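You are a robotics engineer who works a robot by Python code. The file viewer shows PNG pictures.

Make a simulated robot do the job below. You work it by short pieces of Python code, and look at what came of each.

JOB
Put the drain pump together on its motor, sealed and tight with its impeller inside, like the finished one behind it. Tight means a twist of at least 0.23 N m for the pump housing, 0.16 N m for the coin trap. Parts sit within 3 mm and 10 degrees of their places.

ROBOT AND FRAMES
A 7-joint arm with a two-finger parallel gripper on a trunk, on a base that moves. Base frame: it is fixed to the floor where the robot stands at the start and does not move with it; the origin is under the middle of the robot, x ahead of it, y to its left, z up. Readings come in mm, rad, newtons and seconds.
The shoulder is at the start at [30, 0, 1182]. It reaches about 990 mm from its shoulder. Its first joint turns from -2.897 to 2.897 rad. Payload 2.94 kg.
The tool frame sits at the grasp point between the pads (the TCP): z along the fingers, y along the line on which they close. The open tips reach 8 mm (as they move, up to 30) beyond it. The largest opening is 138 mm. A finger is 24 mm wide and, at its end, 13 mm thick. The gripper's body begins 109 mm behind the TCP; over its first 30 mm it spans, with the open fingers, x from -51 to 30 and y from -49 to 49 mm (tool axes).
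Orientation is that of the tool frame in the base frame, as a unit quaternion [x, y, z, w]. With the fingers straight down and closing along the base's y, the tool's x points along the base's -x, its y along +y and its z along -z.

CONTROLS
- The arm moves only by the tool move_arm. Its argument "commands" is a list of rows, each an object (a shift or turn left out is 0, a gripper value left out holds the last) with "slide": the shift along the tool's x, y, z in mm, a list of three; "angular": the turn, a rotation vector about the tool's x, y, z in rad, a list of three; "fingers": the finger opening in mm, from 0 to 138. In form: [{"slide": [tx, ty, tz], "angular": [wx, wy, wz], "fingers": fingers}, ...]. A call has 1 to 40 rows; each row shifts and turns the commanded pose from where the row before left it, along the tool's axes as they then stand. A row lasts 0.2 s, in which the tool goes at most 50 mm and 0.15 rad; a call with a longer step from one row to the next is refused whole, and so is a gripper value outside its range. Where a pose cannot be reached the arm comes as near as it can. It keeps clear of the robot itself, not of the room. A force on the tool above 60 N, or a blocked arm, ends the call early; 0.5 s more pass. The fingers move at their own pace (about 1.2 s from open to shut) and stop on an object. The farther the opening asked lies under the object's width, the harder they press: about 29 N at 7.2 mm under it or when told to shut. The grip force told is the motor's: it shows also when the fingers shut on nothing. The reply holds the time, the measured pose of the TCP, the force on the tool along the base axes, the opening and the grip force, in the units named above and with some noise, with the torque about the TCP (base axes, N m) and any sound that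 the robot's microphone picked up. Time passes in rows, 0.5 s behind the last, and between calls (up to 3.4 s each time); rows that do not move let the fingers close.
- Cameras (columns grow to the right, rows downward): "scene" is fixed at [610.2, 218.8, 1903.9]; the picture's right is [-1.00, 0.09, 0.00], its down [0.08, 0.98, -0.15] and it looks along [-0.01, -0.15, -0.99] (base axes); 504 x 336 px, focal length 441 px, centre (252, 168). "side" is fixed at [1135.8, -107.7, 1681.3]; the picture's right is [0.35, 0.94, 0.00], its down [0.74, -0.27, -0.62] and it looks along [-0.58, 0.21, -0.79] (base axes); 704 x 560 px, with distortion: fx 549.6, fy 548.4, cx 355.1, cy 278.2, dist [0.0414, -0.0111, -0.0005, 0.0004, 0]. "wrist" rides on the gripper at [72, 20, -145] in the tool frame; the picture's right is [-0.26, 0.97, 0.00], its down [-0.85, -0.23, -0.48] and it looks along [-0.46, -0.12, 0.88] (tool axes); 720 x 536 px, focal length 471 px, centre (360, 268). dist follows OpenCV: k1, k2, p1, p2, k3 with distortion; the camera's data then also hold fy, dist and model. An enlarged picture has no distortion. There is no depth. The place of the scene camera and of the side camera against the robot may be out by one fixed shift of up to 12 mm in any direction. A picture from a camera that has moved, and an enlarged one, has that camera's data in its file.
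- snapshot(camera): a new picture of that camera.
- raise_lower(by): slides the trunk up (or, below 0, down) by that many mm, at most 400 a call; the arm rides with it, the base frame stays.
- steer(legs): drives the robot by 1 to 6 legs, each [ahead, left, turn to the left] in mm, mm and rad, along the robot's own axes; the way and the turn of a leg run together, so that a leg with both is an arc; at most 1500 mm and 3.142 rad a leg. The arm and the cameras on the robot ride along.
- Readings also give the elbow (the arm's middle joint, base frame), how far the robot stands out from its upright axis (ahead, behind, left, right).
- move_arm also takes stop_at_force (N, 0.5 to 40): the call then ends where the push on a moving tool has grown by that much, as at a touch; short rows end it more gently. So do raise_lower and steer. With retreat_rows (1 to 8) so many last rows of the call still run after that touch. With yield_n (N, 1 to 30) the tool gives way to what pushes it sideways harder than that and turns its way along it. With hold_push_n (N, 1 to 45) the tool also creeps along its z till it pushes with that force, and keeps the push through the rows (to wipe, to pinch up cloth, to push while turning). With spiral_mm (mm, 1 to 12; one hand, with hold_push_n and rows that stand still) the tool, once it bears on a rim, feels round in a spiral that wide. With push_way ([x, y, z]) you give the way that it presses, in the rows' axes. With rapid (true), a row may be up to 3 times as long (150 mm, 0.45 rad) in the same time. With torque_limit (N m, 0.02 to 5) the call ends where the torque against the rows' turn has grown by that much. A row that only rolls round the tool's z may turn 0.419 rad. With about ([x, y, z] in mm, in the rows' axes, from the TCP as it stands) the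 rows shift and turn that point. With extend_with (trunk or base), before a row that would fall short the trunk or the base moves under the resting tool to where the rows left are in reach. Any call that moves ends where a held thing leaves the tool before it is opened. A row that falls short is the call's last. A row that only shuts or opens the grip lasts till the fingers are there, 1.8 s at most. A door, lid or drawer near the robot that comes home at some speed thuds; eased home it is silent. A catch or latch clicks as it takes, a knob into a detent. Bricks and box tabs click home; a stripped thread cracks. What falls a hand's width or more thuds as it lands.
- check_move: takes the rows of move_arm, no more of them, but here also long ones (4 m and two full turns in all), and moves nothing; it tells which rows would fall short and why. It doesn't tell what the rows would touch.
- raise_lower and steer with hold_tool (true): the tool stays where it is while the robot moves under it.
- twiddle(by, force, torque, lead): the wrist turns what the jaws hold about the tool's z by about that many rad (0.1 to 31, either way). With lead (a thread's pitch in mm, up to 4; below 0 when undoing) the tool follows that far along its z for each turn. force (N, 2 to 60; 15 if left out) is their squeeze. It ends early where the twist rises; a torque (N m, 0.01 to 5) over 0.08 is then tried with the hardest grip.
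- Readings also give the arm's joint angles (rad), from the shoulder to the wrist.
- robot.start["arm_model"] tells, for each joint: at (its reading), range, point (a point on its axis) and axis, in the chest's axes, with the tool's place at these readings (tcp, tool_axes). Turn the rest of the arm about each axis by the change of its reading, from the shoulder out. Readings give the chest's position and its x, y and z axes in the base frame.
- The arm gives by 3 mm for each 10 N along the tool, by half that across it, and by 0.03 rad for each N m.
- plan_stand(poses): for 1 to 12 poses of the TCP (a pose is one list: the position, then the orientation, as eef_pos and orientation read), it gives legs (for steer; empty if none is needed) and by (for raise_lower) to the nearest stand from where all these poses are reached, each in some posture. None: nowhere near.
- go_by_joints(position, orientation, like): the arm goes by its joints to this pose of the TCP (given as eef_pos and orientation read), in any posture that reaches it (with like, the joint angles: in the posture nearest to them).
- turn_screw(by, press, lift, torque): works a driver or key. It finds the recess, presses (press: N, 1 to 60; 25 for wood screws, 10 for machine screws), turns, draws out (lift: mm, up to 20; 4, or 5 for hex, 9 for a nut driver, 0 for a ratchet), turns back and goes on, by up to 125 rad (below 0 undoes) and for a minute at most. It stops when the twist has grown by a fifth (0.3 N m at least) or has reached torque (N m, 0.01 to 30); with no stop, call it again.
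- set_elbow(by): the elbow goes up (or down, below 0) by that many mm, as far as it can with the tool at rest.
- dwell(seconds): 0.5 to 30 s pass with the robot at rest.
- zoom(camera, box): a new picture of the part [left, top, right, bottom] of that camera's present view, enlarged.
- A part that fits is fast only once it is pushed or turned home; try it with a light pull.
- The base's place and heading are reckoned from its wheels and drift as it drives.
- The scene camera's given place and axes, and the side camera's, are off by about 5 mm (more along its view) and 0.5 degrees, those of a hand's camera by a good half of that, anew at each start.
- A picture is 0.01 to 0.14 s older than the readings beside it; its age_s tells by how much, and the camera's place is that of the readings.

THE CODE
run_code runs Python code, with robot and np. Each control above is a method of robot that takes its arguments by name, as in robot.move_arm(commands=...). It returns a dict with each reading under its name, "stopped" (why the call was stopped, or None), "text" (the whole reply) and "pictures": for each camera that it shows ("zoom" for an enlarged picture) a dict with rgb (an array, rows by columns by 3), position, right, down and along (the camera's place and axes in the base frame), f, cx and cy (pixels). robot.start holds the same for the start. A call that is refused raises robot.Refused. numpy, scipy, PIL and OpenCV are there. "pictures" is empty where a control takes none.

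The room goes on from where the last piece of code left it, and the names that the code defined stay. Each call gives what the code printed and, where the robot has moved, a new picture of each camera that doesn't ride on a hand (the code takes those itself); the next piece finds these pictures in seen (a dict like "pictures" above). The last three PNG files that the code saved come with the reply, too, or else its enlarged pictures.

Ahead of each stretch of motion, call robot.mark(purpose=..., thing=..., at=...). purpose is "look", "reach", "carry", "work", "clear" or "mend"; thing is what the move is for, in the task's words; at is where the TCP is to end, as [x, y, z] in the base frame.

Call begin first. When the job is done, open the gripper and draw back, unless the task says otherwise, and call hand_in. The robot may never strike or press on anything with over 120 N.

Request:
begin()

```text
The code runs in /workdir/runs/start0.
time: 0.0
eef_pos: [351.0, -34.1, 1207.6]
orientation: [0.0, 1.0, 0.0, 0.0]
force: [0.3, 0.7, -0.3]
ft_torque: [0.02, 0.0, -0.05]
gripper_width: 138.0
grasp_force: 0.1
joint angles: [-0.08, -0.159, -0.166, 2.004, -0.026, 1.295, -0.075]
elbow: [7.6, -6.2, 1543.0]
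trunk travel left (down, up): [-402.0, 52.0]
robot x, y, heading: [1.6, -2.1, 0.0]
stands out: [403.0, 283.0, 283.0, 283.0]
chest position: [0.5, 0.0, 1182.2]
chest axes: [[1.0, 0.0, 0.0], [0.0, 1.0, 0.0], [0.0, 0.0, 1.0]]
at 0 s; pictures: scene, side
```

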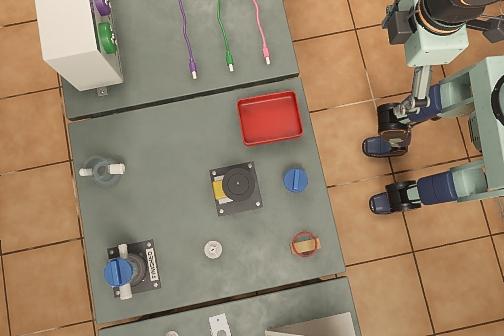

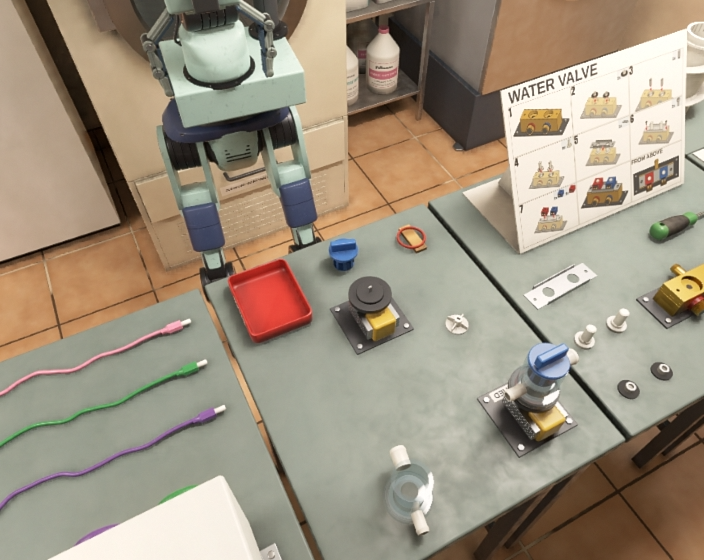

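```python
from PIL import Image
import json
print(robot.start.keys())
print(robot.start['text'])
print(robot.start['arm_model'])
for k,v in robot.start['pictures'].items():
    print(k,{a:b for a,b in v.items() if a!='rgb'})
def z(cam,box,name=None):
    r=robot.zoom(camera=cam,box=box)
    p=r['pictures']['zoom']
    if name: Image.fromarray(p['rgb']).save(name)
    return p
p=z('side',[470,330,590,460],'a.png'); print(p['rgb'].shape,{a:b for a,b in p.items() if a!='rgb'})
p=z('side',[320,260,430,360],'b.png')
p=z('side',[360,435,465,540],'c.png')
```

```text
dict_keys(['stopped', 'text', 'time', 'eef_pos', 'orientation', 'force', 'ft_torque', 'gripper_width', 'grasp_force', 'joint angles', 'elbow', 'trunk travel left (down, up)', 'robot x, y, heading', 'stands out', 'chest position', 'chest axes', 'pictures', 'arm_model'])
time: 0.0
eef_pos: [351.0, -34.1, 1207.6]
orientation: [0.0, 1.0, 0.0, 0.0]
force: [0.3, 0.7, -0.3]
ft_torque: [0.02, 0.0, -0.05]
gripper_width: 138.0
grasp_force: 0.1
joint angles: [-0.08, -0.159, -0.166, 2.004, -0.026, 1.295, -0.075]
elbow: [7.6, -6.2, 1543.0]
trunk travel left (down, up): [-402.0, 52.0]
robot x, y, heading: [1.6, -2.1, 0.0]
stands out: [403.0, 283.0, 283.0, 283.0]
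chest position: [0.5, 0.0, 1182.2]
chest axes: [[1.0, 0.0, 0.0], [0.0, 1.0, 0.0], [0.0, 0.0, 1.0]]
{'at': [-0.08063, -0.1583, -0.16528, 2.00346, -0.02705, 1.29451, -0.0754], 'range': [[-2.86234, 2.86234], [-1.46608, 2.05949], [-2.56563, 2.56563], [0.03491, 2.56563], [-2.86234, 2.86234], [-2.00713, 2.00713], [-3.00197, 3.00197]], 'point': [[30.0, 0.0, -140.0], [30.0, 0.0, 0.0], [13.0, -1.4, 106.6], [7.1, -7.5, 360.8], [123.8, -17.2, 363.1], [352.1, -34.4, 298.2], [352.1, -34.4, 228.2]], 'axis': [[0.0, 0.0, -1.0], [-0.0806, 0.9967, 0.0], [-0.1572, -0.0127, 0.9875], [0.0825, 0.9963, 0.026], [0.9593, -0.0723, -0.2728], [0.0752, 0.9972, -0.0001], [-0.0001, -0.0001, -1.0]], 'slides': [False, False, False, False, False, False, False], 'tcp': [352.1, -34.5, 26.2], 'tool_axes': [[-1.0, -0.0001, 0.0001], [-0.0001, 1.0, -0.0001], [-0.0001, -0.0001, -1.0]]}
scene {'position': array([ 610.2,  218.8, 1903.9]), 'right': array([-0.9964,  0.085 ,  0.    ]), 'down': array([ 0.084 ,  0.9844, -0.1549]), 'along': array([-0.0132, -0.1543, -0.9879]), 'f': 440.9, 'cx': 252.0, 'cy': 168.0, 'age_s': 0.101}
wrist {'position': array([ 279.6,  -14. , 1351.9]), 'right': array([2.623e-01, 9.650e-01, 7.000e-04]), 'down': array([ 0.8489, -0.2311,  0.4752]), 'along': array([ 0.4587, -0.124 , -0.8798]), 'f': 471.2, 'cx': 360.0, 'cy': 268.0, 'age_s': 0.046}
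side {'position': array([1135.8, -107.7, 1681.3]), 'right': array([0.3479, 0.9375, 0.    ]), 'down': array([ 0.7376, -0.2737, -0.6173]), 'along': array([-0.5787,  0.2147, -0.7867]), 'f': 549.6, 'cx': 355.1, 'cy': 278.2, 'fy': 548.4, 'dist': array([ 0.0414, -0.0111, -0.0005,  0.0004,  0.    ]), 'model': 'radial', 'age_s': 0.073}
(563, 704, 3) {'position': array([1135.8, -107.7, 1681.3]), 'right': array([0.3479, 0.9375, 0.    ]), 'down': array([ 0.7376, -0.2737, -0.6173]), 'along': array([-0.5787,  0.2147, -0.7867]), 'f': 2389.0, 'cx': -402.9, 'cy': -224.4, 'age_s': 0.073}
at 0 s; pictures: a.png, b.png, c.png
```

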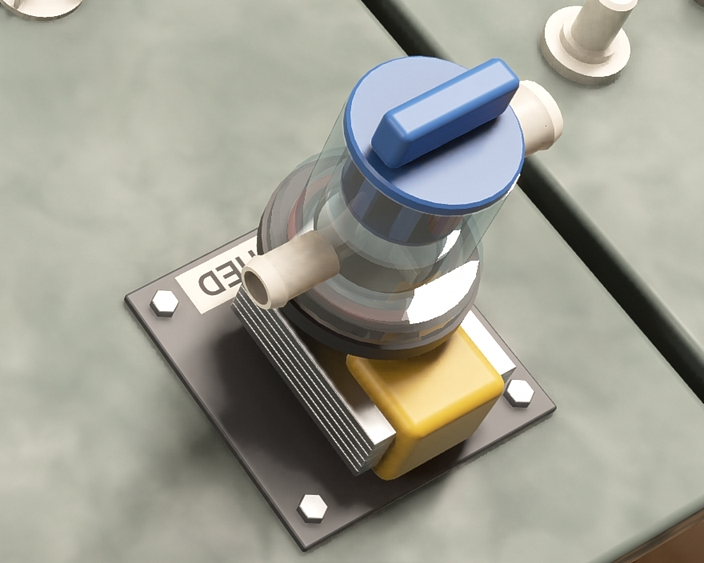

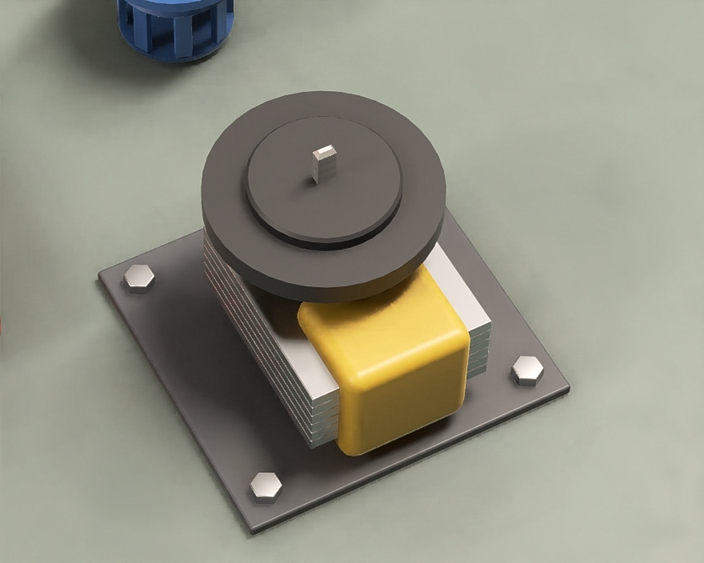

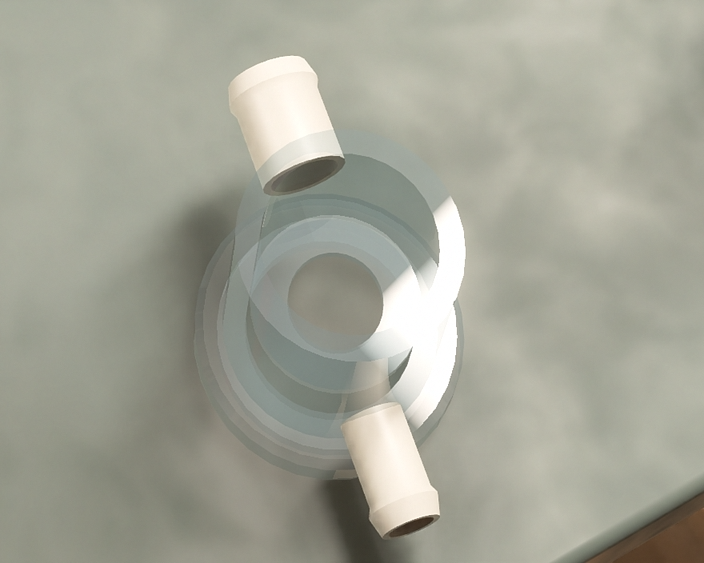

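```python
p=z('side',[430,300,485,345],'a.png'); print(p['f'])
p=z('side',[385,215,440,260],'b.png')
p=z('side',[315,230,370,275],'c.png')
```

```text
6873.4
at 0 s; pictures: a.png, b.png, c.png
```

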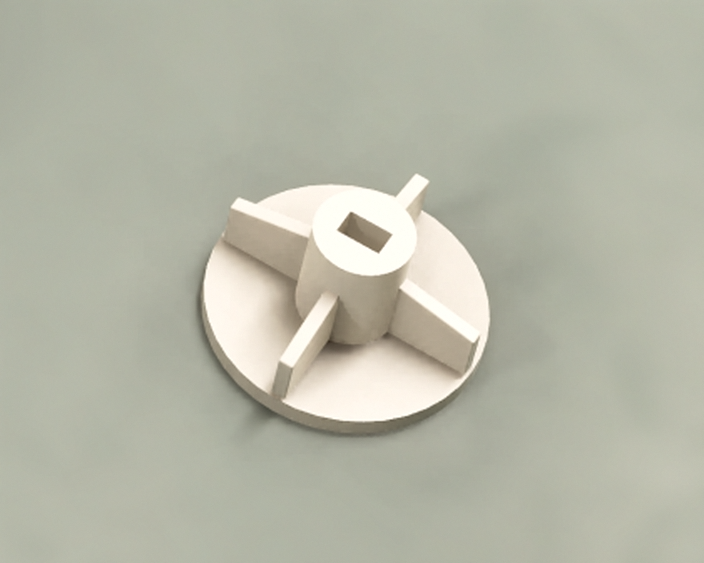

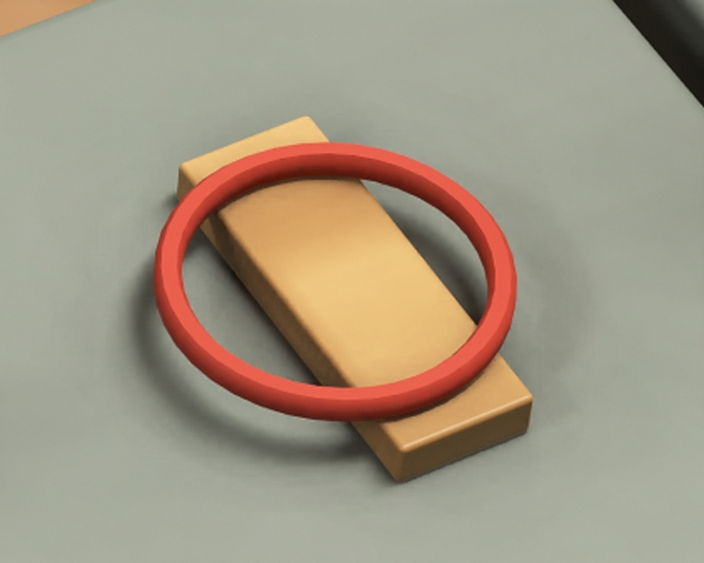

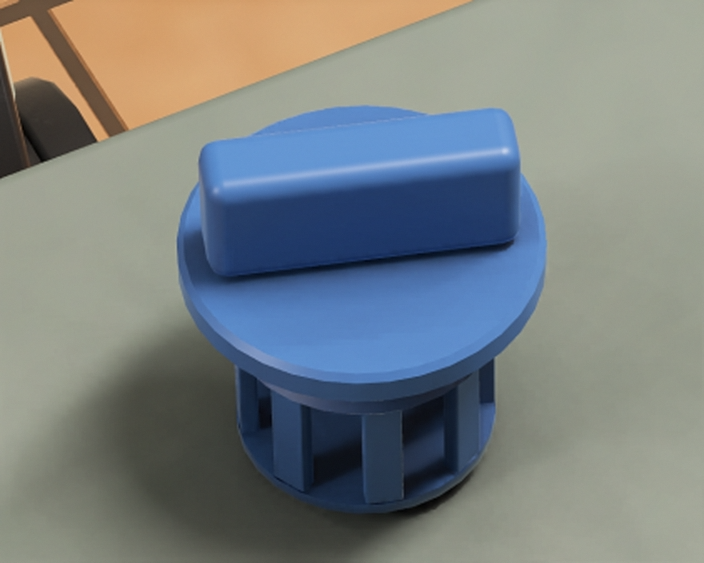

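```python
p=z('scene',[192,235,234,263],'a.png'); print(p['f'],p['rgb'].shape)
p=z('scene',[277,225,331,261],'b.png')
p=z('scene',[270,163,324,199],'c.png')
```

```text
5291.2 (336, 504, 3)
at 0 s; pictures: a.png, b.png, c.png
```

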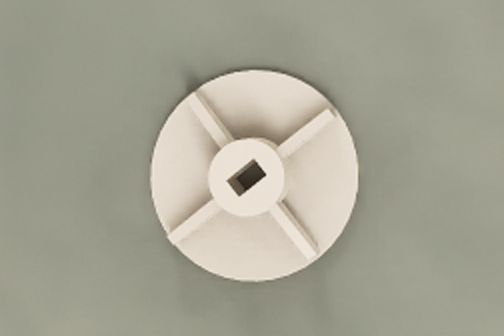

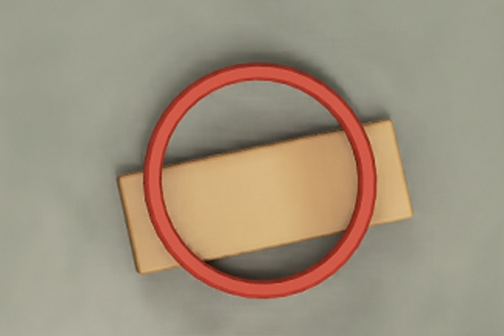

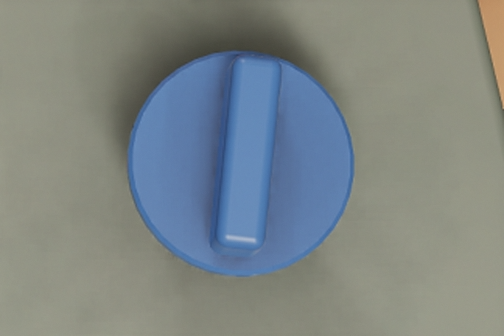

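```python
p=z('scene',[190,158,280,218],'a.png'); print(p['f'],p['rgb'].shape)
p=z('scene',[66,148,138,196],'b.png')
p=z('scene',[80,235,182,303],'c.png')
```

```text
2469.2 (336, 504, 3)
at 0 s; pictures: a.png, b.png, c.png
```

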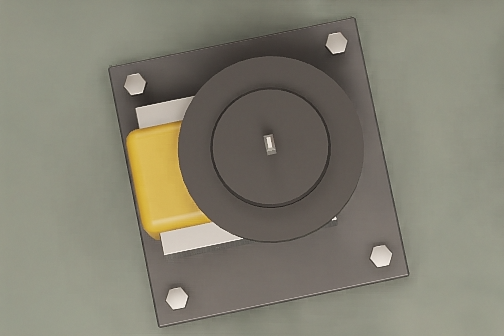

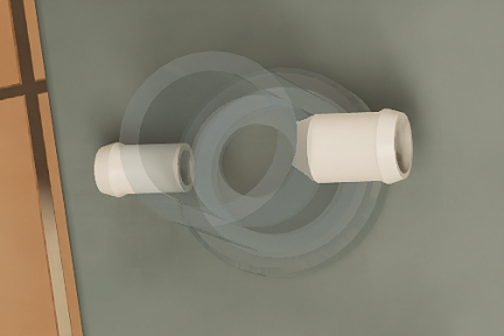

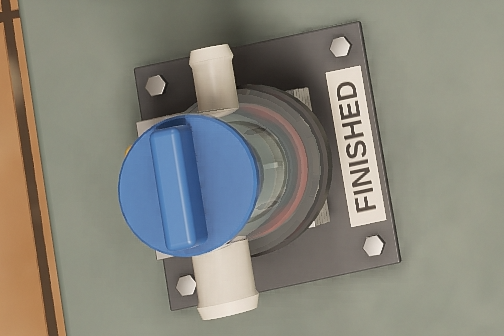

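```python
p=z('side',[500,362,572,420],'a.png'); print(p['f'],p['rgb'].shape)
p=z('scene',[105,248,165,288],'b.png')
Image.fromarray(robot.start['pictures']['wrist']['rgb']).save('c.png')
```

```text
5335.4 (563, 704, 3)
at 0 s; pictures: a.png, b.png, c.png
```

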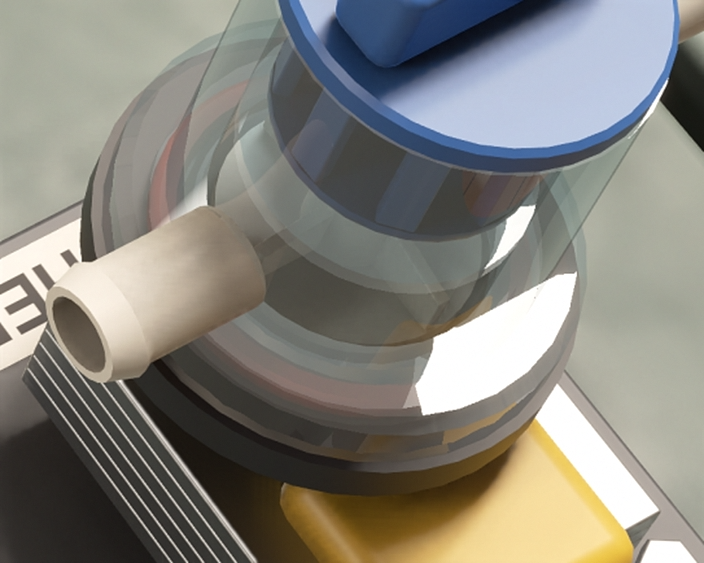

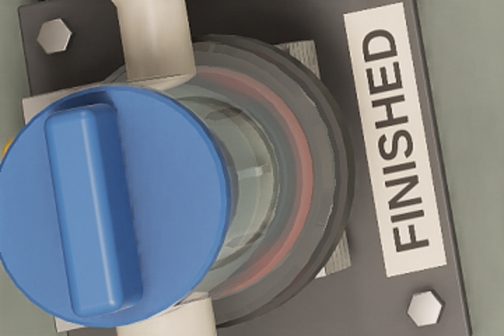

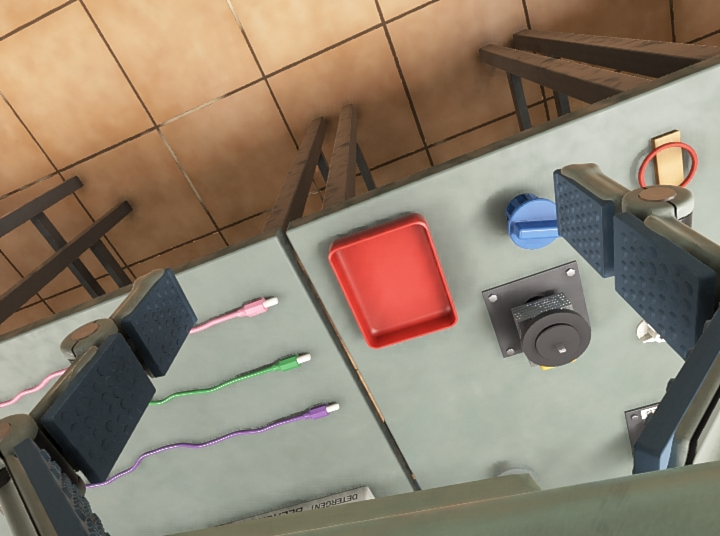

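```python
import cv2
from scipy.spatial.transform import Rotation as Rot
from scipy.optimize import least_squares
def ray(p,u,v):
    d=p['along']+p['right']*(u-p['cx'])/p['f']+p['down']*(v-p['cy'])/p.get('fy',p['f'])
    return np.array(p['position'],float),d/np.linalg.norm(d)
def proj(p,X):
    X=np.atleast_2d(X)-p['position']
    zz=X@p['along']
    return np.stack([p['cx']+p['f']*(X@p['right'])/zz,p['cy']+p.get('fy',p['f'])*(X@p['down'])/zz],-1)
def tri(*obs):
    A=np.zeros((3,3));b=np.zeros(3);R=[]
    for p,u,v in obs:
        o,d=ray(p,u,v);M=np.eye(3)-np.outer(d,d);A+=M;b+=M@o;R.append((o,M))
    X=np.linalg.solve(A,b)
    return X,[float(np.linalg.norm(M@(X-o))) for o,M in R]
def onz(p,u,v,zz):
    o,d=ray(p,u,v);return o+d*(zz-o[2])/d[2]
np.set_printoptions(precision=2,suppress=True)
P={}
P['m_side']=z('side',[320,260,430,360])
P['m_scene']=z('scene',[190,158,280,218])
P['m_wr']=z('wrist',[465,250,625,380],'a.png')
P['t_wr']=z('wrist',[480,180,580,260],'b.png')
P['o_wr']=z('wrist',[620,120,720,200],'c.png')
for n,(a,b) in {'bolt1':((139,275),(337,42)),'bolt2':((266,485),(135,83)),'bolt3':((527,369),(177,298)),'shaft':((324,150),(269,142)),'c1':((97,276),(355,17)),'c2':((252,530),(109,67)),'c3':((570,387),(159,327))}.items():
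    print(n,tri((P['m_side'],*a),(P['m_scene'],*b)))
```

```text
bolt1 (array([601.22,  54.76, 883.24]), [1.8646300331219265, 1.864630033121901])
bolt2 (array([686.83,  65.02, 883.51]), [2.012858000112841, 2.012858000112708])
bolt3 (array([675.91, 155.36, 882.79]), [1.625390113723078, 1.62539011372301])
shaft (array([631.19, 103.94, 962.56]), [1.6408304482588911, 1.6408304482588525])
c1 (array([592.62,  43.59, 876.68]), [1.7521228035486645, 1.7521228035486827])
c2 (array([697.51,  56.63, 879.2 ]), [1.9629903341098647, 1.9629903341097523])
c3 (array([684.44, 166.37, 879.06]), [1.600276416653808, 1.6002764166538186])
at 0 s; pictures: a.png, b.png, c.png
```

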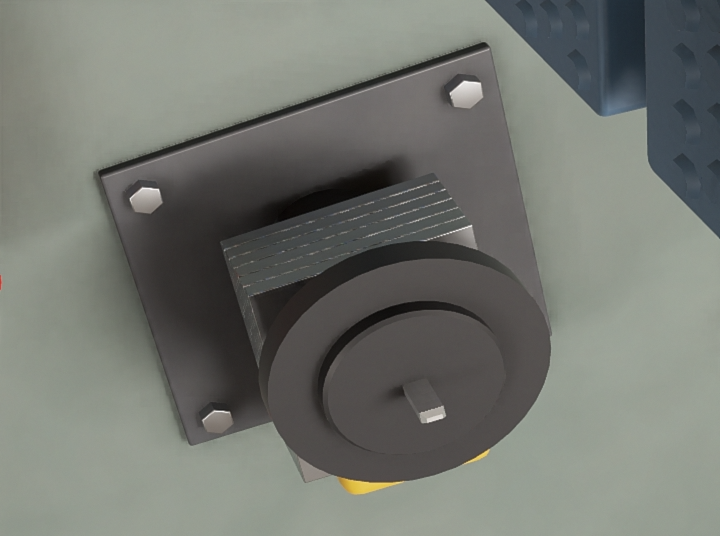

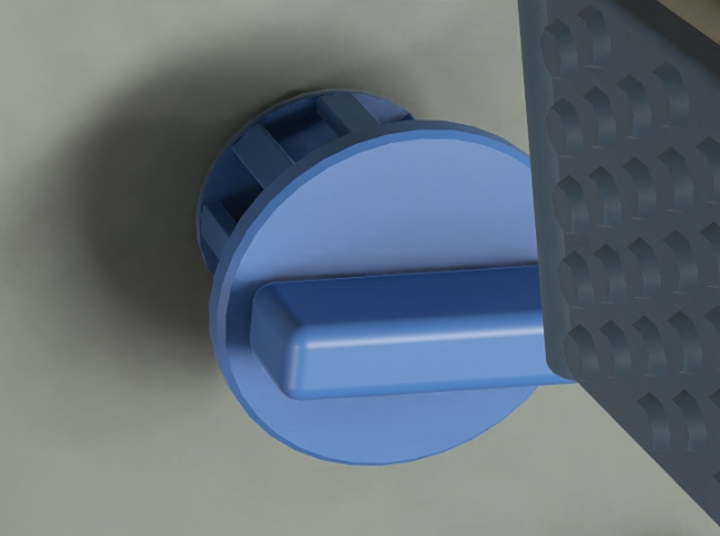

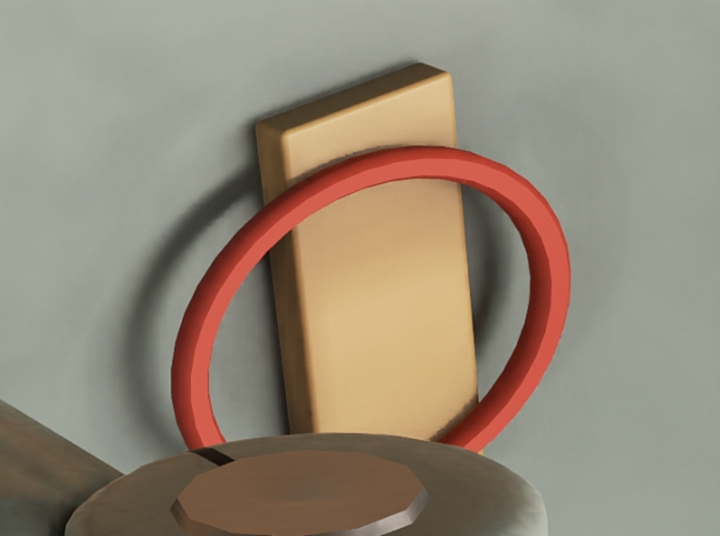

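```python
for n,(a,b,c) in {'bolt1':((139,275),(337,42),(146,200)),'bolt2':((266,485),(135,83),(217,420)),'shaft':((324,150),(269,142),(432,415)),'c1':((97,276),(355,17),(100,176)),'c2':((252,530),(109,67),(191,445))}.items():
    print(n,tri((P['m_side'],*a),(P['m_wr'],*c)),tri((P['m_scene'],*b),(P['m_wr'],*c)))
P['i_side']=z('side',[430,300,485,345]);P['o_side']=z('side',[385,215,440,260]);P['t_side']=z('side',[315,230,370,275])
P['i_scene']=z('scene',[192,235,234,263]);P['o_scene']=z('scene',[277,225,331,261]);P['t_scene']=z('scene',[270,163,324,199])
P['h_side']=z('side',[360,435,465,540]);P['h_scene']=z('scene',[66,148,138,196])
P['f_side']=z('side',[470,330,590,460]);P['f_scene']=z('scene',[80,235,182,303])
print('imp top',tri((P['i_side'],365,232),(P['i_scene'],246.5,177.5)))
print('imp disc',tri((P['i_side'],346,302),(P['i_scene'],254,175.5)))
print('oring',tri((P['o_side'],335,281),(P['o_scene'],260,180.5)))
print('blk',tri((P['o_side'],402,450),(P['o_scene'],118,177)),tri((P['o_side'],532,397),(P['o_scene'],139,273)),tri((P['o_side'],307,117),(P['o_scene'],412,216)),tri((P['o_side'],180,165),(P['o_scene'],390,120)))
print('trap bar top',tri((P['t_side'],360,148),(P['t_scene'],248,150)))
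print('trap cap top',tri((P['t_side'],362,243),(P['t_scene'],241,162)))
print('house top',tri((P['h_side'],351,245),(P['h_scene'],208,139)))
print('house hole',tri((P['h_side'],336,300),(P['h_scene'],258,160)))
print('house bottom',tri((P['h_side'],328,348),(P['h_scene'],283,171)))
print('big noz end',tri((P['h_side'],272,85),(P['h_scene'],403,145)))
print('small noz end',tri((P['h_side'],410,526),(P['h_scene'],102,169)))
print('fin bar top',tri((P['f_side'],452,98),(P['f_scene'],172,187)))
print('fin cap top',tri((P['f_side'],436,132),(P['f_scene'],188,186)))
print('fin small noz',tri((P['f_side'],255,288),(P['f_scene'],210,48)))
print('fin big noz',tri((P['f_side'],545,112),(P['f_scene'],229,314)))
print('fin bolts',tri((P['f_side'],163,301),(P['f_scene'],340,46)),tri((P['f_side'],313,508),(P['f_scene'],155,85)),tri((P['f_side'],520,392),(P['f_scene'],186,285)))
S0=robot.start['pictures']['scene']
for uv in [(299,77),(345,271),(68,122),(97,323)]: print(uv,onz(S0,*uv,875))
z('side',[100,0,400,300],'a.png');z('scene',[324,0,504,240],'b.png')
```

```text
bolt1 (array([602.98,  57.84, 884.49]), [1.7409654826624485, 1.7409654826624394]) (array([599.48,  56.52, 891.58]), [2.2300450999329477, 2.2300450999329047])
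bolt2 (array([687.83,  68.41, 883.55]), [1.665097728912924, 1.6650977289129547]) (array([684.34,  66.68, 889.53]), [2.6662870182093092, 2.666287018209184])
shaft (array([631.68, 106.87, 962.37]), [1.4484094362910873, 1.4484094362910345]) (array([629.28, 105.08, 966.8 ]), [2.2566777950106442, 2.2566777950105674])
c1 (array([595.16,  46.74, 879.14]), [2.113158788573515, 2.1131587885735543]) (array([591.1 ,  45.87, 887.3 ]), [2.162622250965843, 2.162622250965804])
c2 (array([698.75,  60.06, 879.73]), [1.8520101289868731, 1.8520101289869348]) (array([694.94,  58.54, 886.01]), [2.6917438344494466, 2.691743834449407])
imp top (array([701.8 , 240.62, 896.4 ]), [1.5743464307471158, 1.5743464307471375])
imp disc (array([701.85, 240.63, 879.02]), [1.46452780344157, 1.464527803441395])
oring (array([492.33, 246.39, 885.01]), [1.3572565701927588, 1.357256570192638])
blk (array([526.6 , 242.61, 883.18]), [1.3224706150165584, 1.322470615016535]) (array([523.76, 265.95, 883.23]), [1.2896059319017734, 1.2896059319017712]) (array([455.8 , 258.07, 881.93]), [1.27930822915172, 1.2793082291518136]) (array([458.73, 234.6 , 882.34]), [1.3256078145374057, 1.325607814537524])
trap bar top (array([502.21, 102.54, 938.63]), [1.6978817602134524, 1.697881760213518])
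trap cap top (array([501.76, 102.65, 917.13]), [1.6686316129116248, 1.6686316129116792])
house top (array([938.85,  42.61, 952.28]), [2.1362337950884074, 2.1362337950881707])
house hole (array([938.14,  42.68, 907.81]), [2.193619843269841, 2.1936198432699108])
house bottom (array([940.42,  41.74, 876.17]), [2.495183774313821, 2.495183774313888])
big noz end (array([886.43,  45.31, 924.48]), [2.8483023960099123, 2.848302396010093])
small noz end (array([991.96,  39.62, 899.59]), [1.951833842094443, 1.9518338420942452])
fin bar top (array([ 876.31,  264.85, 1046.98]), [1.820613934929222, 1.8206139349293582])
fin cap top (array([ 876.49,  266.01, 1025.79]), [1.7000931687908492, 1.7000931687909608])
fin small noz (array([882.65, 212.73, 967.08]), [1.614369591207677, 1.6143695912078346])
fin big noz (array([870.96, 319.59, 997.09]), [2.160888045435771, 2.1608880454359505])
fin bolts (array([846.61, 216.17, 884.86]), [1.4621594780032072, 1.4621594780032676]) (array([932.33, 226.73, 885.1 ]), [1.673894701125925, 1.6738947011261178]) (array([921.34, 316.88, 885.43]), [1.4817446458441061, 1.4817446458442414])
(299, 77) [ 463.01 -156.21  875.  ]
(345, 271) [405.49 312.84 875.  ]
(68, 122) [1027.23  -90.88  875.  ]
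(97, 323) [972.09 378.6  875.  ]
at 0 s; pictures: a.png, b.png
```

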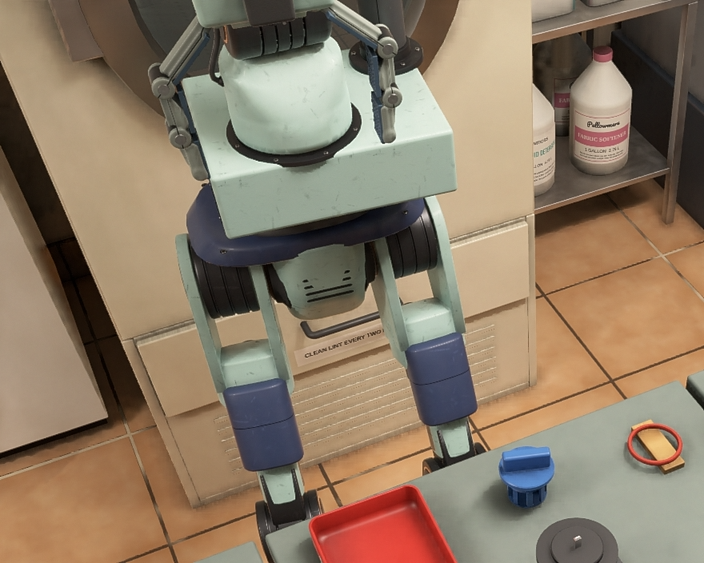

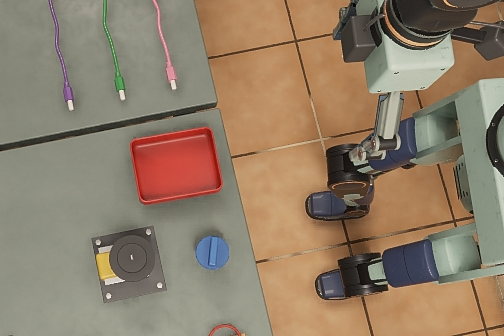

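```python
R0=Rot.from_quat([0,1,0,0])
def Rpsi(deg): return Rot.from_euler('z',deg,degrees=True)*R0
def pose(x,y,zz,psi): return [x,y,zz]+list(Rpsi(psi).as_quat())
poses=[pose(492,247,910,7),pose(492,247,1020,7),pose(631,105,975,7),pose(702,241,915,0),pose(939,43,955,-3),pose(939,43,1040,-3),pose(631,105,1090,0),pose(502,103,950,-7),pose(502,103,1130,-7),pose(631,105,1150,0)]
r=robot.plan_stand(poses=poses);print(r)
r=robot.plan_stand(poses=[pose(939,43,955,-3)]);print(r)
r=robot.plan_stand(poses=poses[:4]);print(r)
for i in range(3):
    r=robot.snapshot(camera='wrist');print(r['text'],{a:b for a,b in r['pictures']['wrist'].items() if a!='rgb'})
print([m for m in dir(robot) if not m.startswith('_')])
```

```text
{'stopped': None, 'text': 'legs: None\nby: None', 'legs': None, 'by': None, 'pictures': {}}
{'stopped': None, 'text': 'legs: None\nby: None', 'legs': None, 'by': None, 'pictures': {}}
{'stopped': None, 'text': 'legs: [[150.0, 75.0, 0.0]]\nby: 0.0', 'legs': [[150.0, 75.0, 0.0]], 'by': 0.0, 'pictures': {}}
taken {'position': array([ 279.6,  -14. , 1351.9]), 'right': array([0.26, 0.96, 0.  ]), 'down': array([ 0.85, -0.23,  0.48]), 'along': array([ 0.46, -0.12, -0.88]), 'f': 471.2, 'cx': 360.0, 'cy': 268.0, 'age_s': 0.046}
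taken {'position': array([ 279.6,  -14. , 1351.9]), 'right': array([0.26, 0.96, 0.  ]), 'down': array([ 0.85, -0.23,  0.48]), 'along': array([ 0.46, -0.12, -0.88]), 'f': 471.2, 'cx': 360.0, 'cy': 268.0, 'age_s': 0.046}
taken {'position': array([ 279.6,  -14. , 1351.9]), 'right': array([0.26, 0.96, 0.  ]), 'down': array([ 0.85, -0.23,  0.48]), 'along': array([ 0.46, -0.12, -0.88]), 'f': 471.2, 'cx': 360.0, 'cy': 268.0, 'age_s': 0.046}
['Refused', 'start']
at 0 s; pictures: scene, side
```

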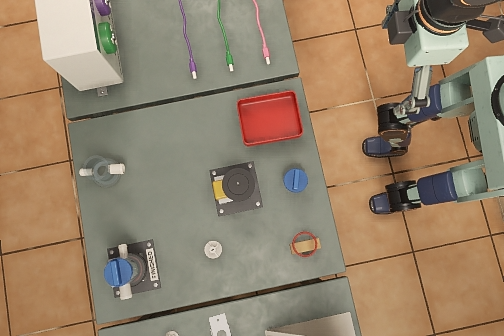

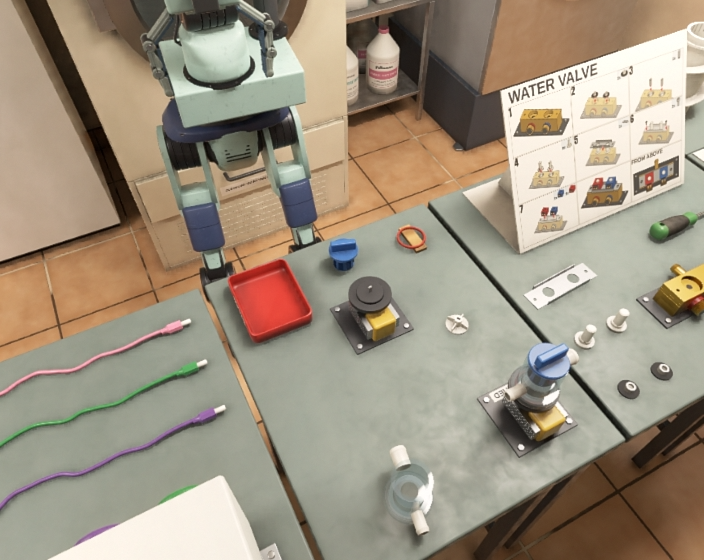

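```python
for x in [760,800,840,860,880,900,920]:
    r=robot.plan_stand(poses=[pose(x,43,960,-3)]);print(x,r['text'].replace('\n',' '))
def poset(x,y,zz,psi,tilt):
    return [x,y,zz]+list((Rot.from_euler('z',psi,degrees=True)*Rot.from_euler('y',-tilt,degrees=True)*R0).as_quat())
for t in [5,10,15,20,30,45]:
    r=robot.plan_stand(poses=[poset(939,43,950,-3,t)]);print('tilt',t,r['text'].replace('\n',' '))
cur=np.array(robot.start['eef_pos'])
for tgt in [(700,0,960),(720,0,960),(740,0,960),(760,0,960),(939,43,960)]:
    d=R0.inv().apply(np.array(tgt)-cur)
    r=robot.check_move(commands=[{'slide':d.tolist()}]);print(tgt,r['text'])
```

```text
760 legs: [[150.0, 0.0, 0.0]] by: 0.0
800 legs: [[150.0, 0.0, 0.0]] by: 0.0
840 legs: [[150.0, 0.0, 0.0]] by: 0.0
860 legs: None by: None
880 legs: None by: None
900 legs: None by: None
920 legs: None by: None
tilt 5 legs: None by: None
tilt 10 legs: None by: None
tilt 15 legs: None by: None
tilt 20 legs: [[150.0, 0.0, 0.0]] by: 0.0
tilt 30 legs: [[150.0, 0.0, 0.0]] by: 0.0
tilt 45 legs: [[150.0, 0.0, 0.0]] by: 0.0
(700, 0, 960) every row is in reach
(720, 0, 960) every row is in reach
(740, 0, 960) every row is in reach
(760, 0, 960) would fall short: row 1 (row 1: the arm is stretched; short by 23.0 mm and 0.0 rad; no clear posture reaches the last pose from here; it does with the base 100.0 mm ahead and 0.0 to the left; it does with the tool turned by [0.0, -0.262, 0.0] rad about the base axes; with extend_with the robot looks for a place from which the rows are in reach)
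(939, 43, 960) would fall short: row 1 (row 1: the arm is stretched; short by 231.0 mm and 0.0 rad; no clear posture reaches the last pose from here; it does with the base 300.0 mm ahead and 0.0 to the left; with extend_with the robot looks for a place from which the rows are in reach)
at 0 s; pictures: scene, side
```

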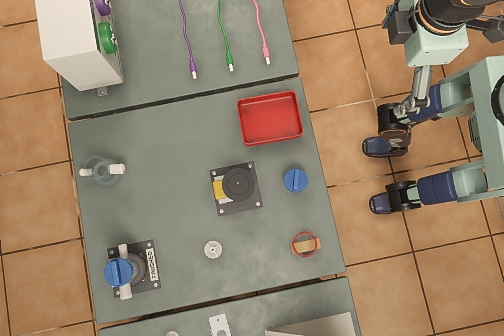

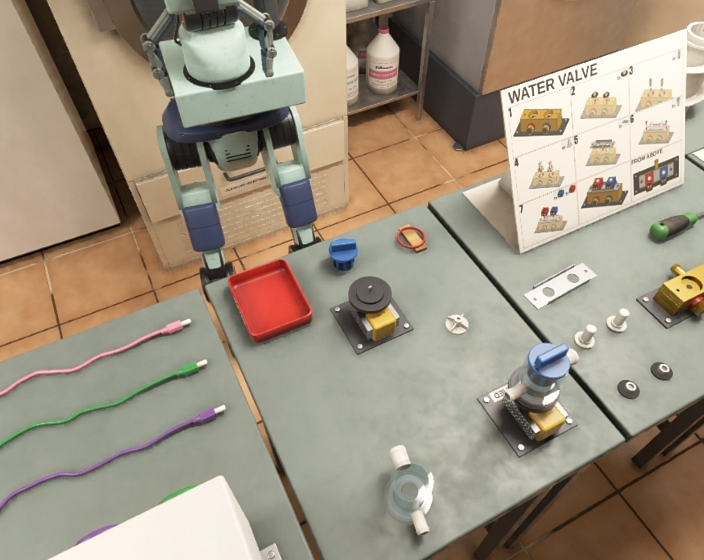

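```python
pa=z('side',[100,0,400,300],'a.png');pb=z('scene',[404,40,504,220],'b.png')
pc=z('wrist',[200,0,720,300],'c.png')
for x,y in [(860,-150),(860,-300),(900,-450),(900,-600),(900,-800),(900,-1000),(720,0),(740,0),(700,300),(600,500),(300,700)]:
    r=robot.plan_stand(poses=[pose(x,y,960,-3)]);print(x,y,r['text'].replace('\n',' '))
```

```text
860 -150 legs: [[300.0, -450.0, 0.0]] by: 0.0
860 -300 legs: [[300.0, -450.0, 0.0]] by: 0.0
900 -450 legs: [[300.0, -450.0, 0.0]] by: 0.0
900 -600 legs: [[300.0, -525.0, 0.0]] by: 0.0
900 -800 legs: [[525.0, -525.0, 0.0]] by: -300.0
900 -1000 legs: [[1200.0, -1200.0, 0.0], [0.0, 0.0, -0.262]] by: -300.0
720 0 legs: [[150.0, 0.0, 0.0]] by: 0.0
740 0 legs: [[150.0, 0.0, 0.0]] by: 0.0
700 300 legs: [[150.0, 75.0, 0.0]] by: 0.0
600 500 legs: [[150.0, 150.0, 0.0]] by: 0.0
300 700 legs: [[150.0, 150.0, 0.0]] by: 0.0
at 0 s; pictures: scene, side, a.png, b.png, c.png
```

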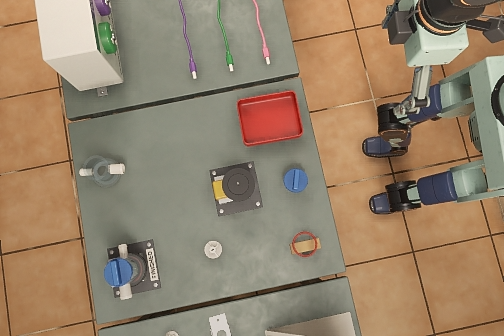

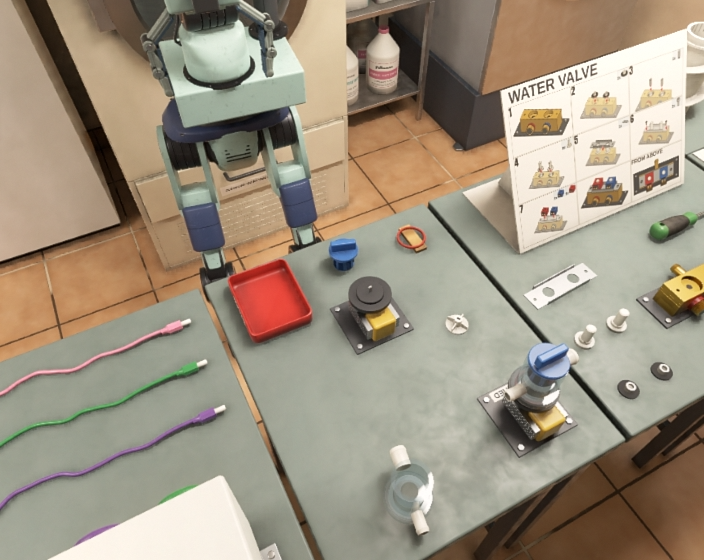

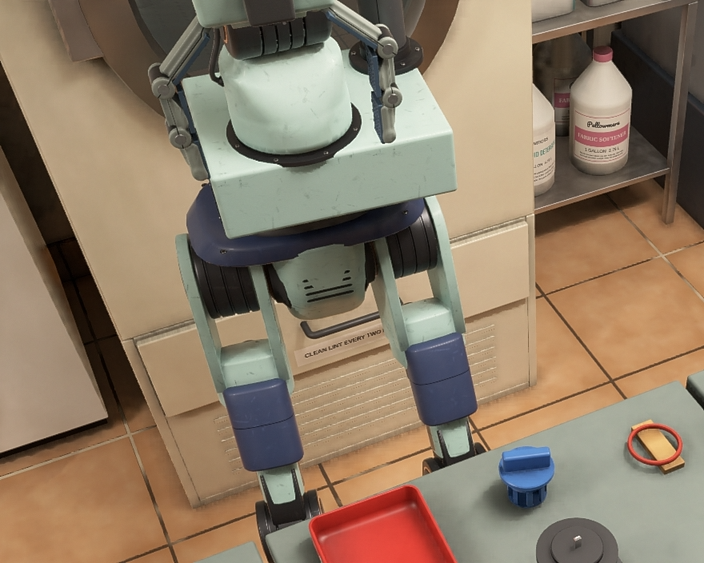

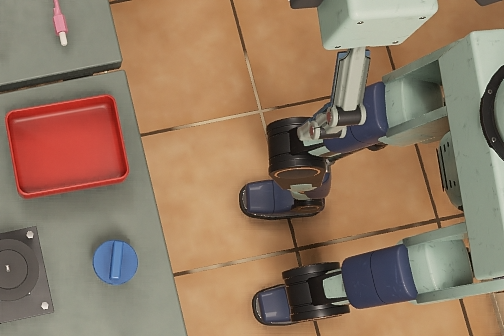

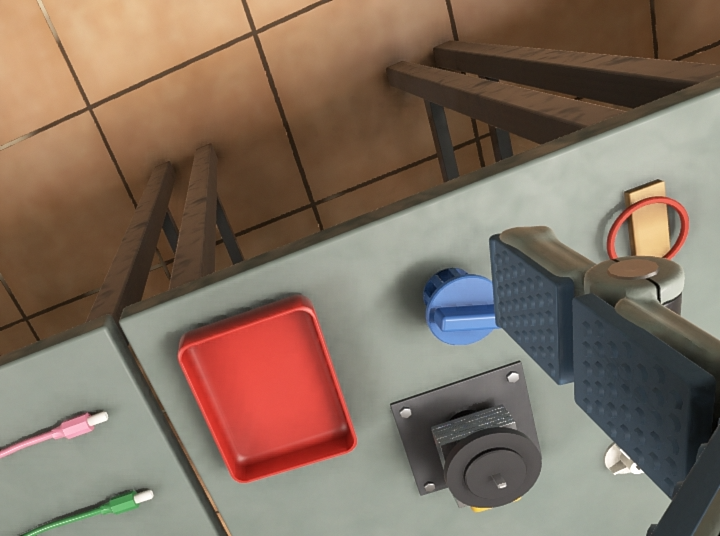

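```python
P['fl']=z('wrist',[70,255,240,385],'a.png');P['fr']=z('wrist',[510,155,680,285],'b.png')
P['f_side0']=z('side',[135,0,295,100],'c.png')
W0=robot.start['pictures']['wrist']
for uv in [(288,230),(720,64),(500,148)]: print(onz(W0,*uv,877))
np.set_printoptions(precision=4,suppress=True)
Rm=Rot.from_quat(robot.start['orientation']);print(robot.start['orientation'],robot.start['eef_pos'])
print(Rm.inv().apply(W0['position']-np.array(robot.start['eef_pos'])),[Rm.inv().apply(W0[k]) for k in ('right','down','along')])
np.set_printoptions(precision=2,suppress=True)
T0=np.array(robot.start['eef_pos'])
for s,k in ((-1,'fl'),(1,'fr')):
    print(k,proj(P[k],T0+Rm.apply([[12,69*s,8],[-12,69*s,8]])), proj(P['f_side0'],T0+Rm.apply([[12,69*s,8],[-12,69*s,8]])))
```

```text
[ 460.7  -144.75  877.  ]
[407.22 298.22 877.  ]
[431.69  91.16 877.  ]
[0.0, 1.0, 0.0, 0.0] [351.0, -34.1, 1207.6]
[  71.4   20.1 -144.3] [array([-0.2623,  0.965 , -0.0007]), array([-0.8489, -0.2311, -0.4752]), array([-0.4587, -0.124 ,  0.8798])]
fl [[410.21  38.3 ]
 [524.67 255.14]] [[176.02 406.42]
 [187.37 444.47]]
fr [[175.55  49.67]
 [197.17 315.39]] [[565.9  329.29]
 [583.18 364.77]]
at 0 s; pictures: a.png, b.png, c.png
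```

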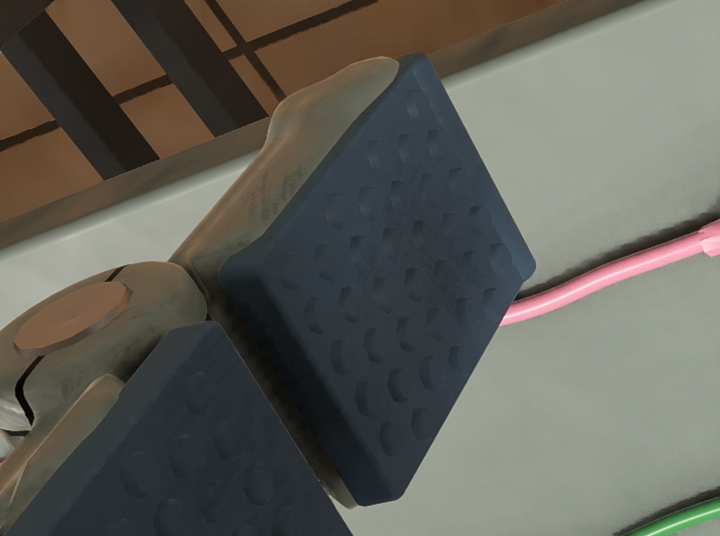

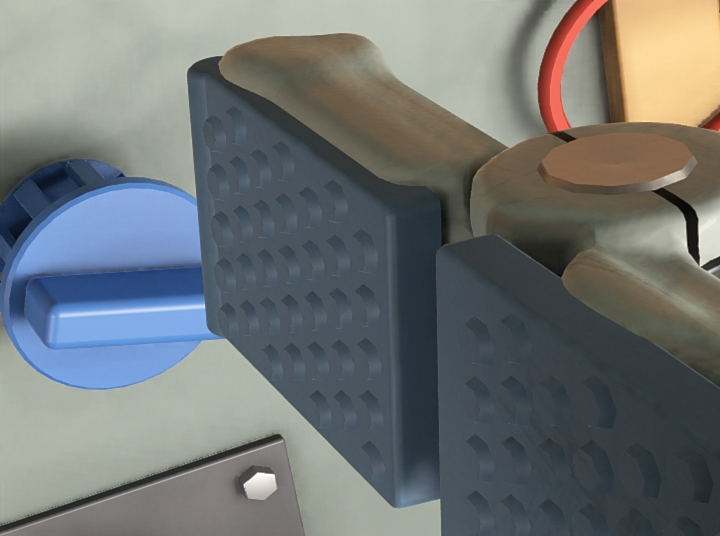

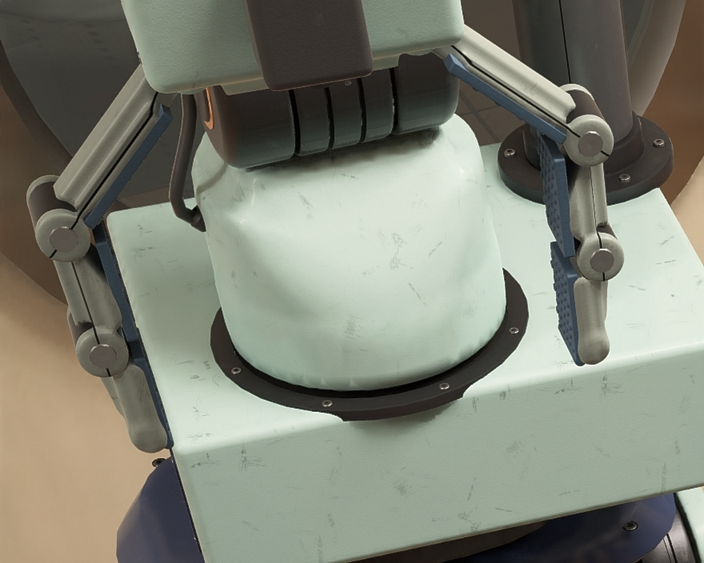

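```python
LOG=[]
ST={'r':robot.start}
def upd(r,show=True):
    ST['r']=r;LOG.append({k:v for k,v in r.items() if k!='pictures'})
    if show: print(r['text'])
    return r
robot.mark(purpose='reach',thing='seal ring of the drain pump',at=[501,-34,1207])
r=upd(robot.steer(legs=[[150,0,0]]))
print(r['pictures'].keys())
W1=robot.snapshot(camera='wrist')['pictures']['wrist'];Image.fromarray(W1['rgb']).save('a.png')
print({a:b for a,b in W1.items() if a!='rgb'})
```

```text
time: 1.2
eef_pos: [508.8, -35.1, 1208.5]
orientation: [0.001, 1.0, -0.001, -0.002]
force: [0.4, 0.9, -1.0]
ft_torque: [0.03, 0.1, -0.02]
gripper_width: 138.0
grasp_force: 0.0
joint angles: [-0.08, -0.155, -0.166, 2.002, -0.026, 1.297, -0.075]
elbow: [162.9, -8.4, 1541.6]
trunk travel left (down, up): [-402.0, 52.0]
robot x, y, heading: [152.3, -1.4, -0.001]
stands out: [406.0, 283.0, 283.0, 283.0]
chest position: [155.2, -0.5, 1180.4]
chest axes: [[1.0, -0.0013, -0.0021], [0.0013, 1.0, 0.0], [0.0021, 0.0, 1.0]]
dict_keys([])
{'position': array([ 436.6,  -13.9, 1352.8]), 'right': array([ 0.26,  0.96, -0.  ]), 'down': array([ 0.85, -0.23,  0.47]), 'along': array([ 0.45, -0.13, -0.88]), 'f': 471.2, 'cx': 360.0, 'cy': 268.0, 'age_s': 0.035}
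at 1 s; pictures: scene, side, a.png
```

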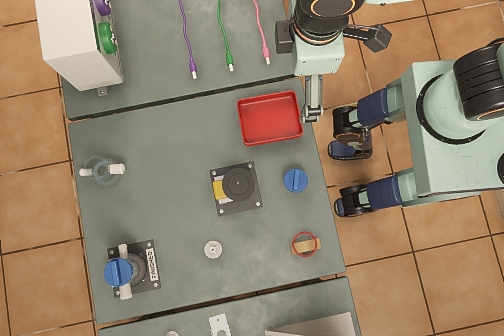

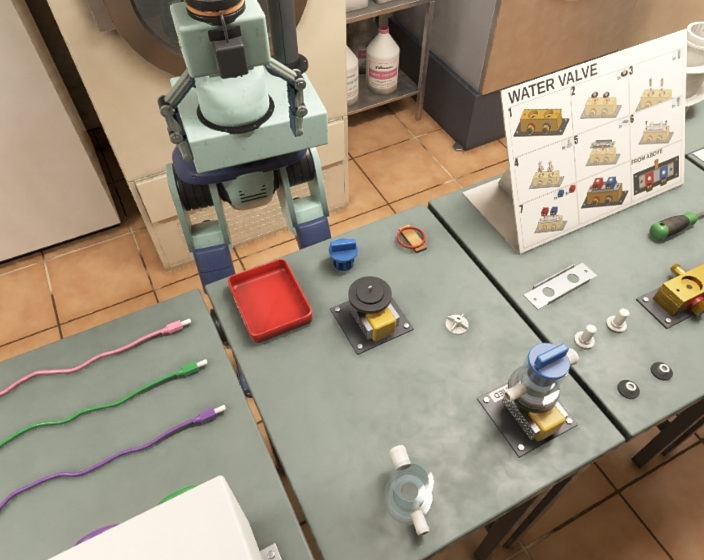

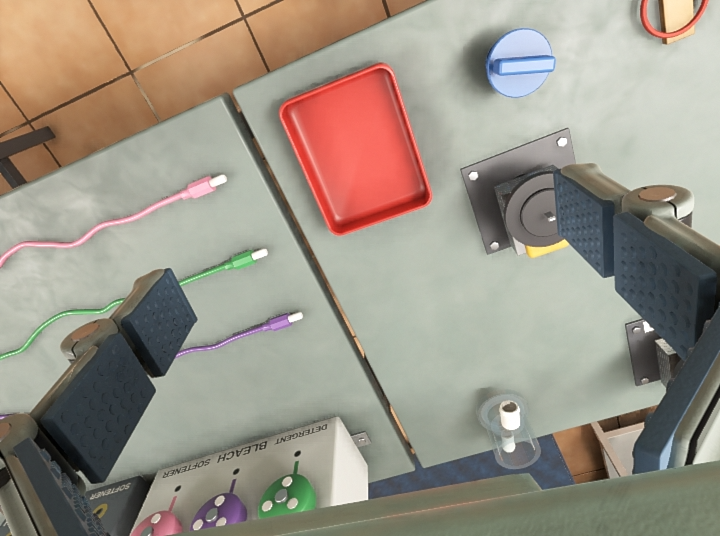

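```python
P['m_w1']=z('wrist',[440,120,620,260],'a.png');P['h_w1']=z('wrist',[450,380,570,470],'b.png');P['t_w1']=z('wrist',[465,20,575,105],'c.png')
P['f_side1']=z('side',[140,60,320,160])
R1=r
```

```text
at 1 s; pictures: a.png, b.png, c.png
```

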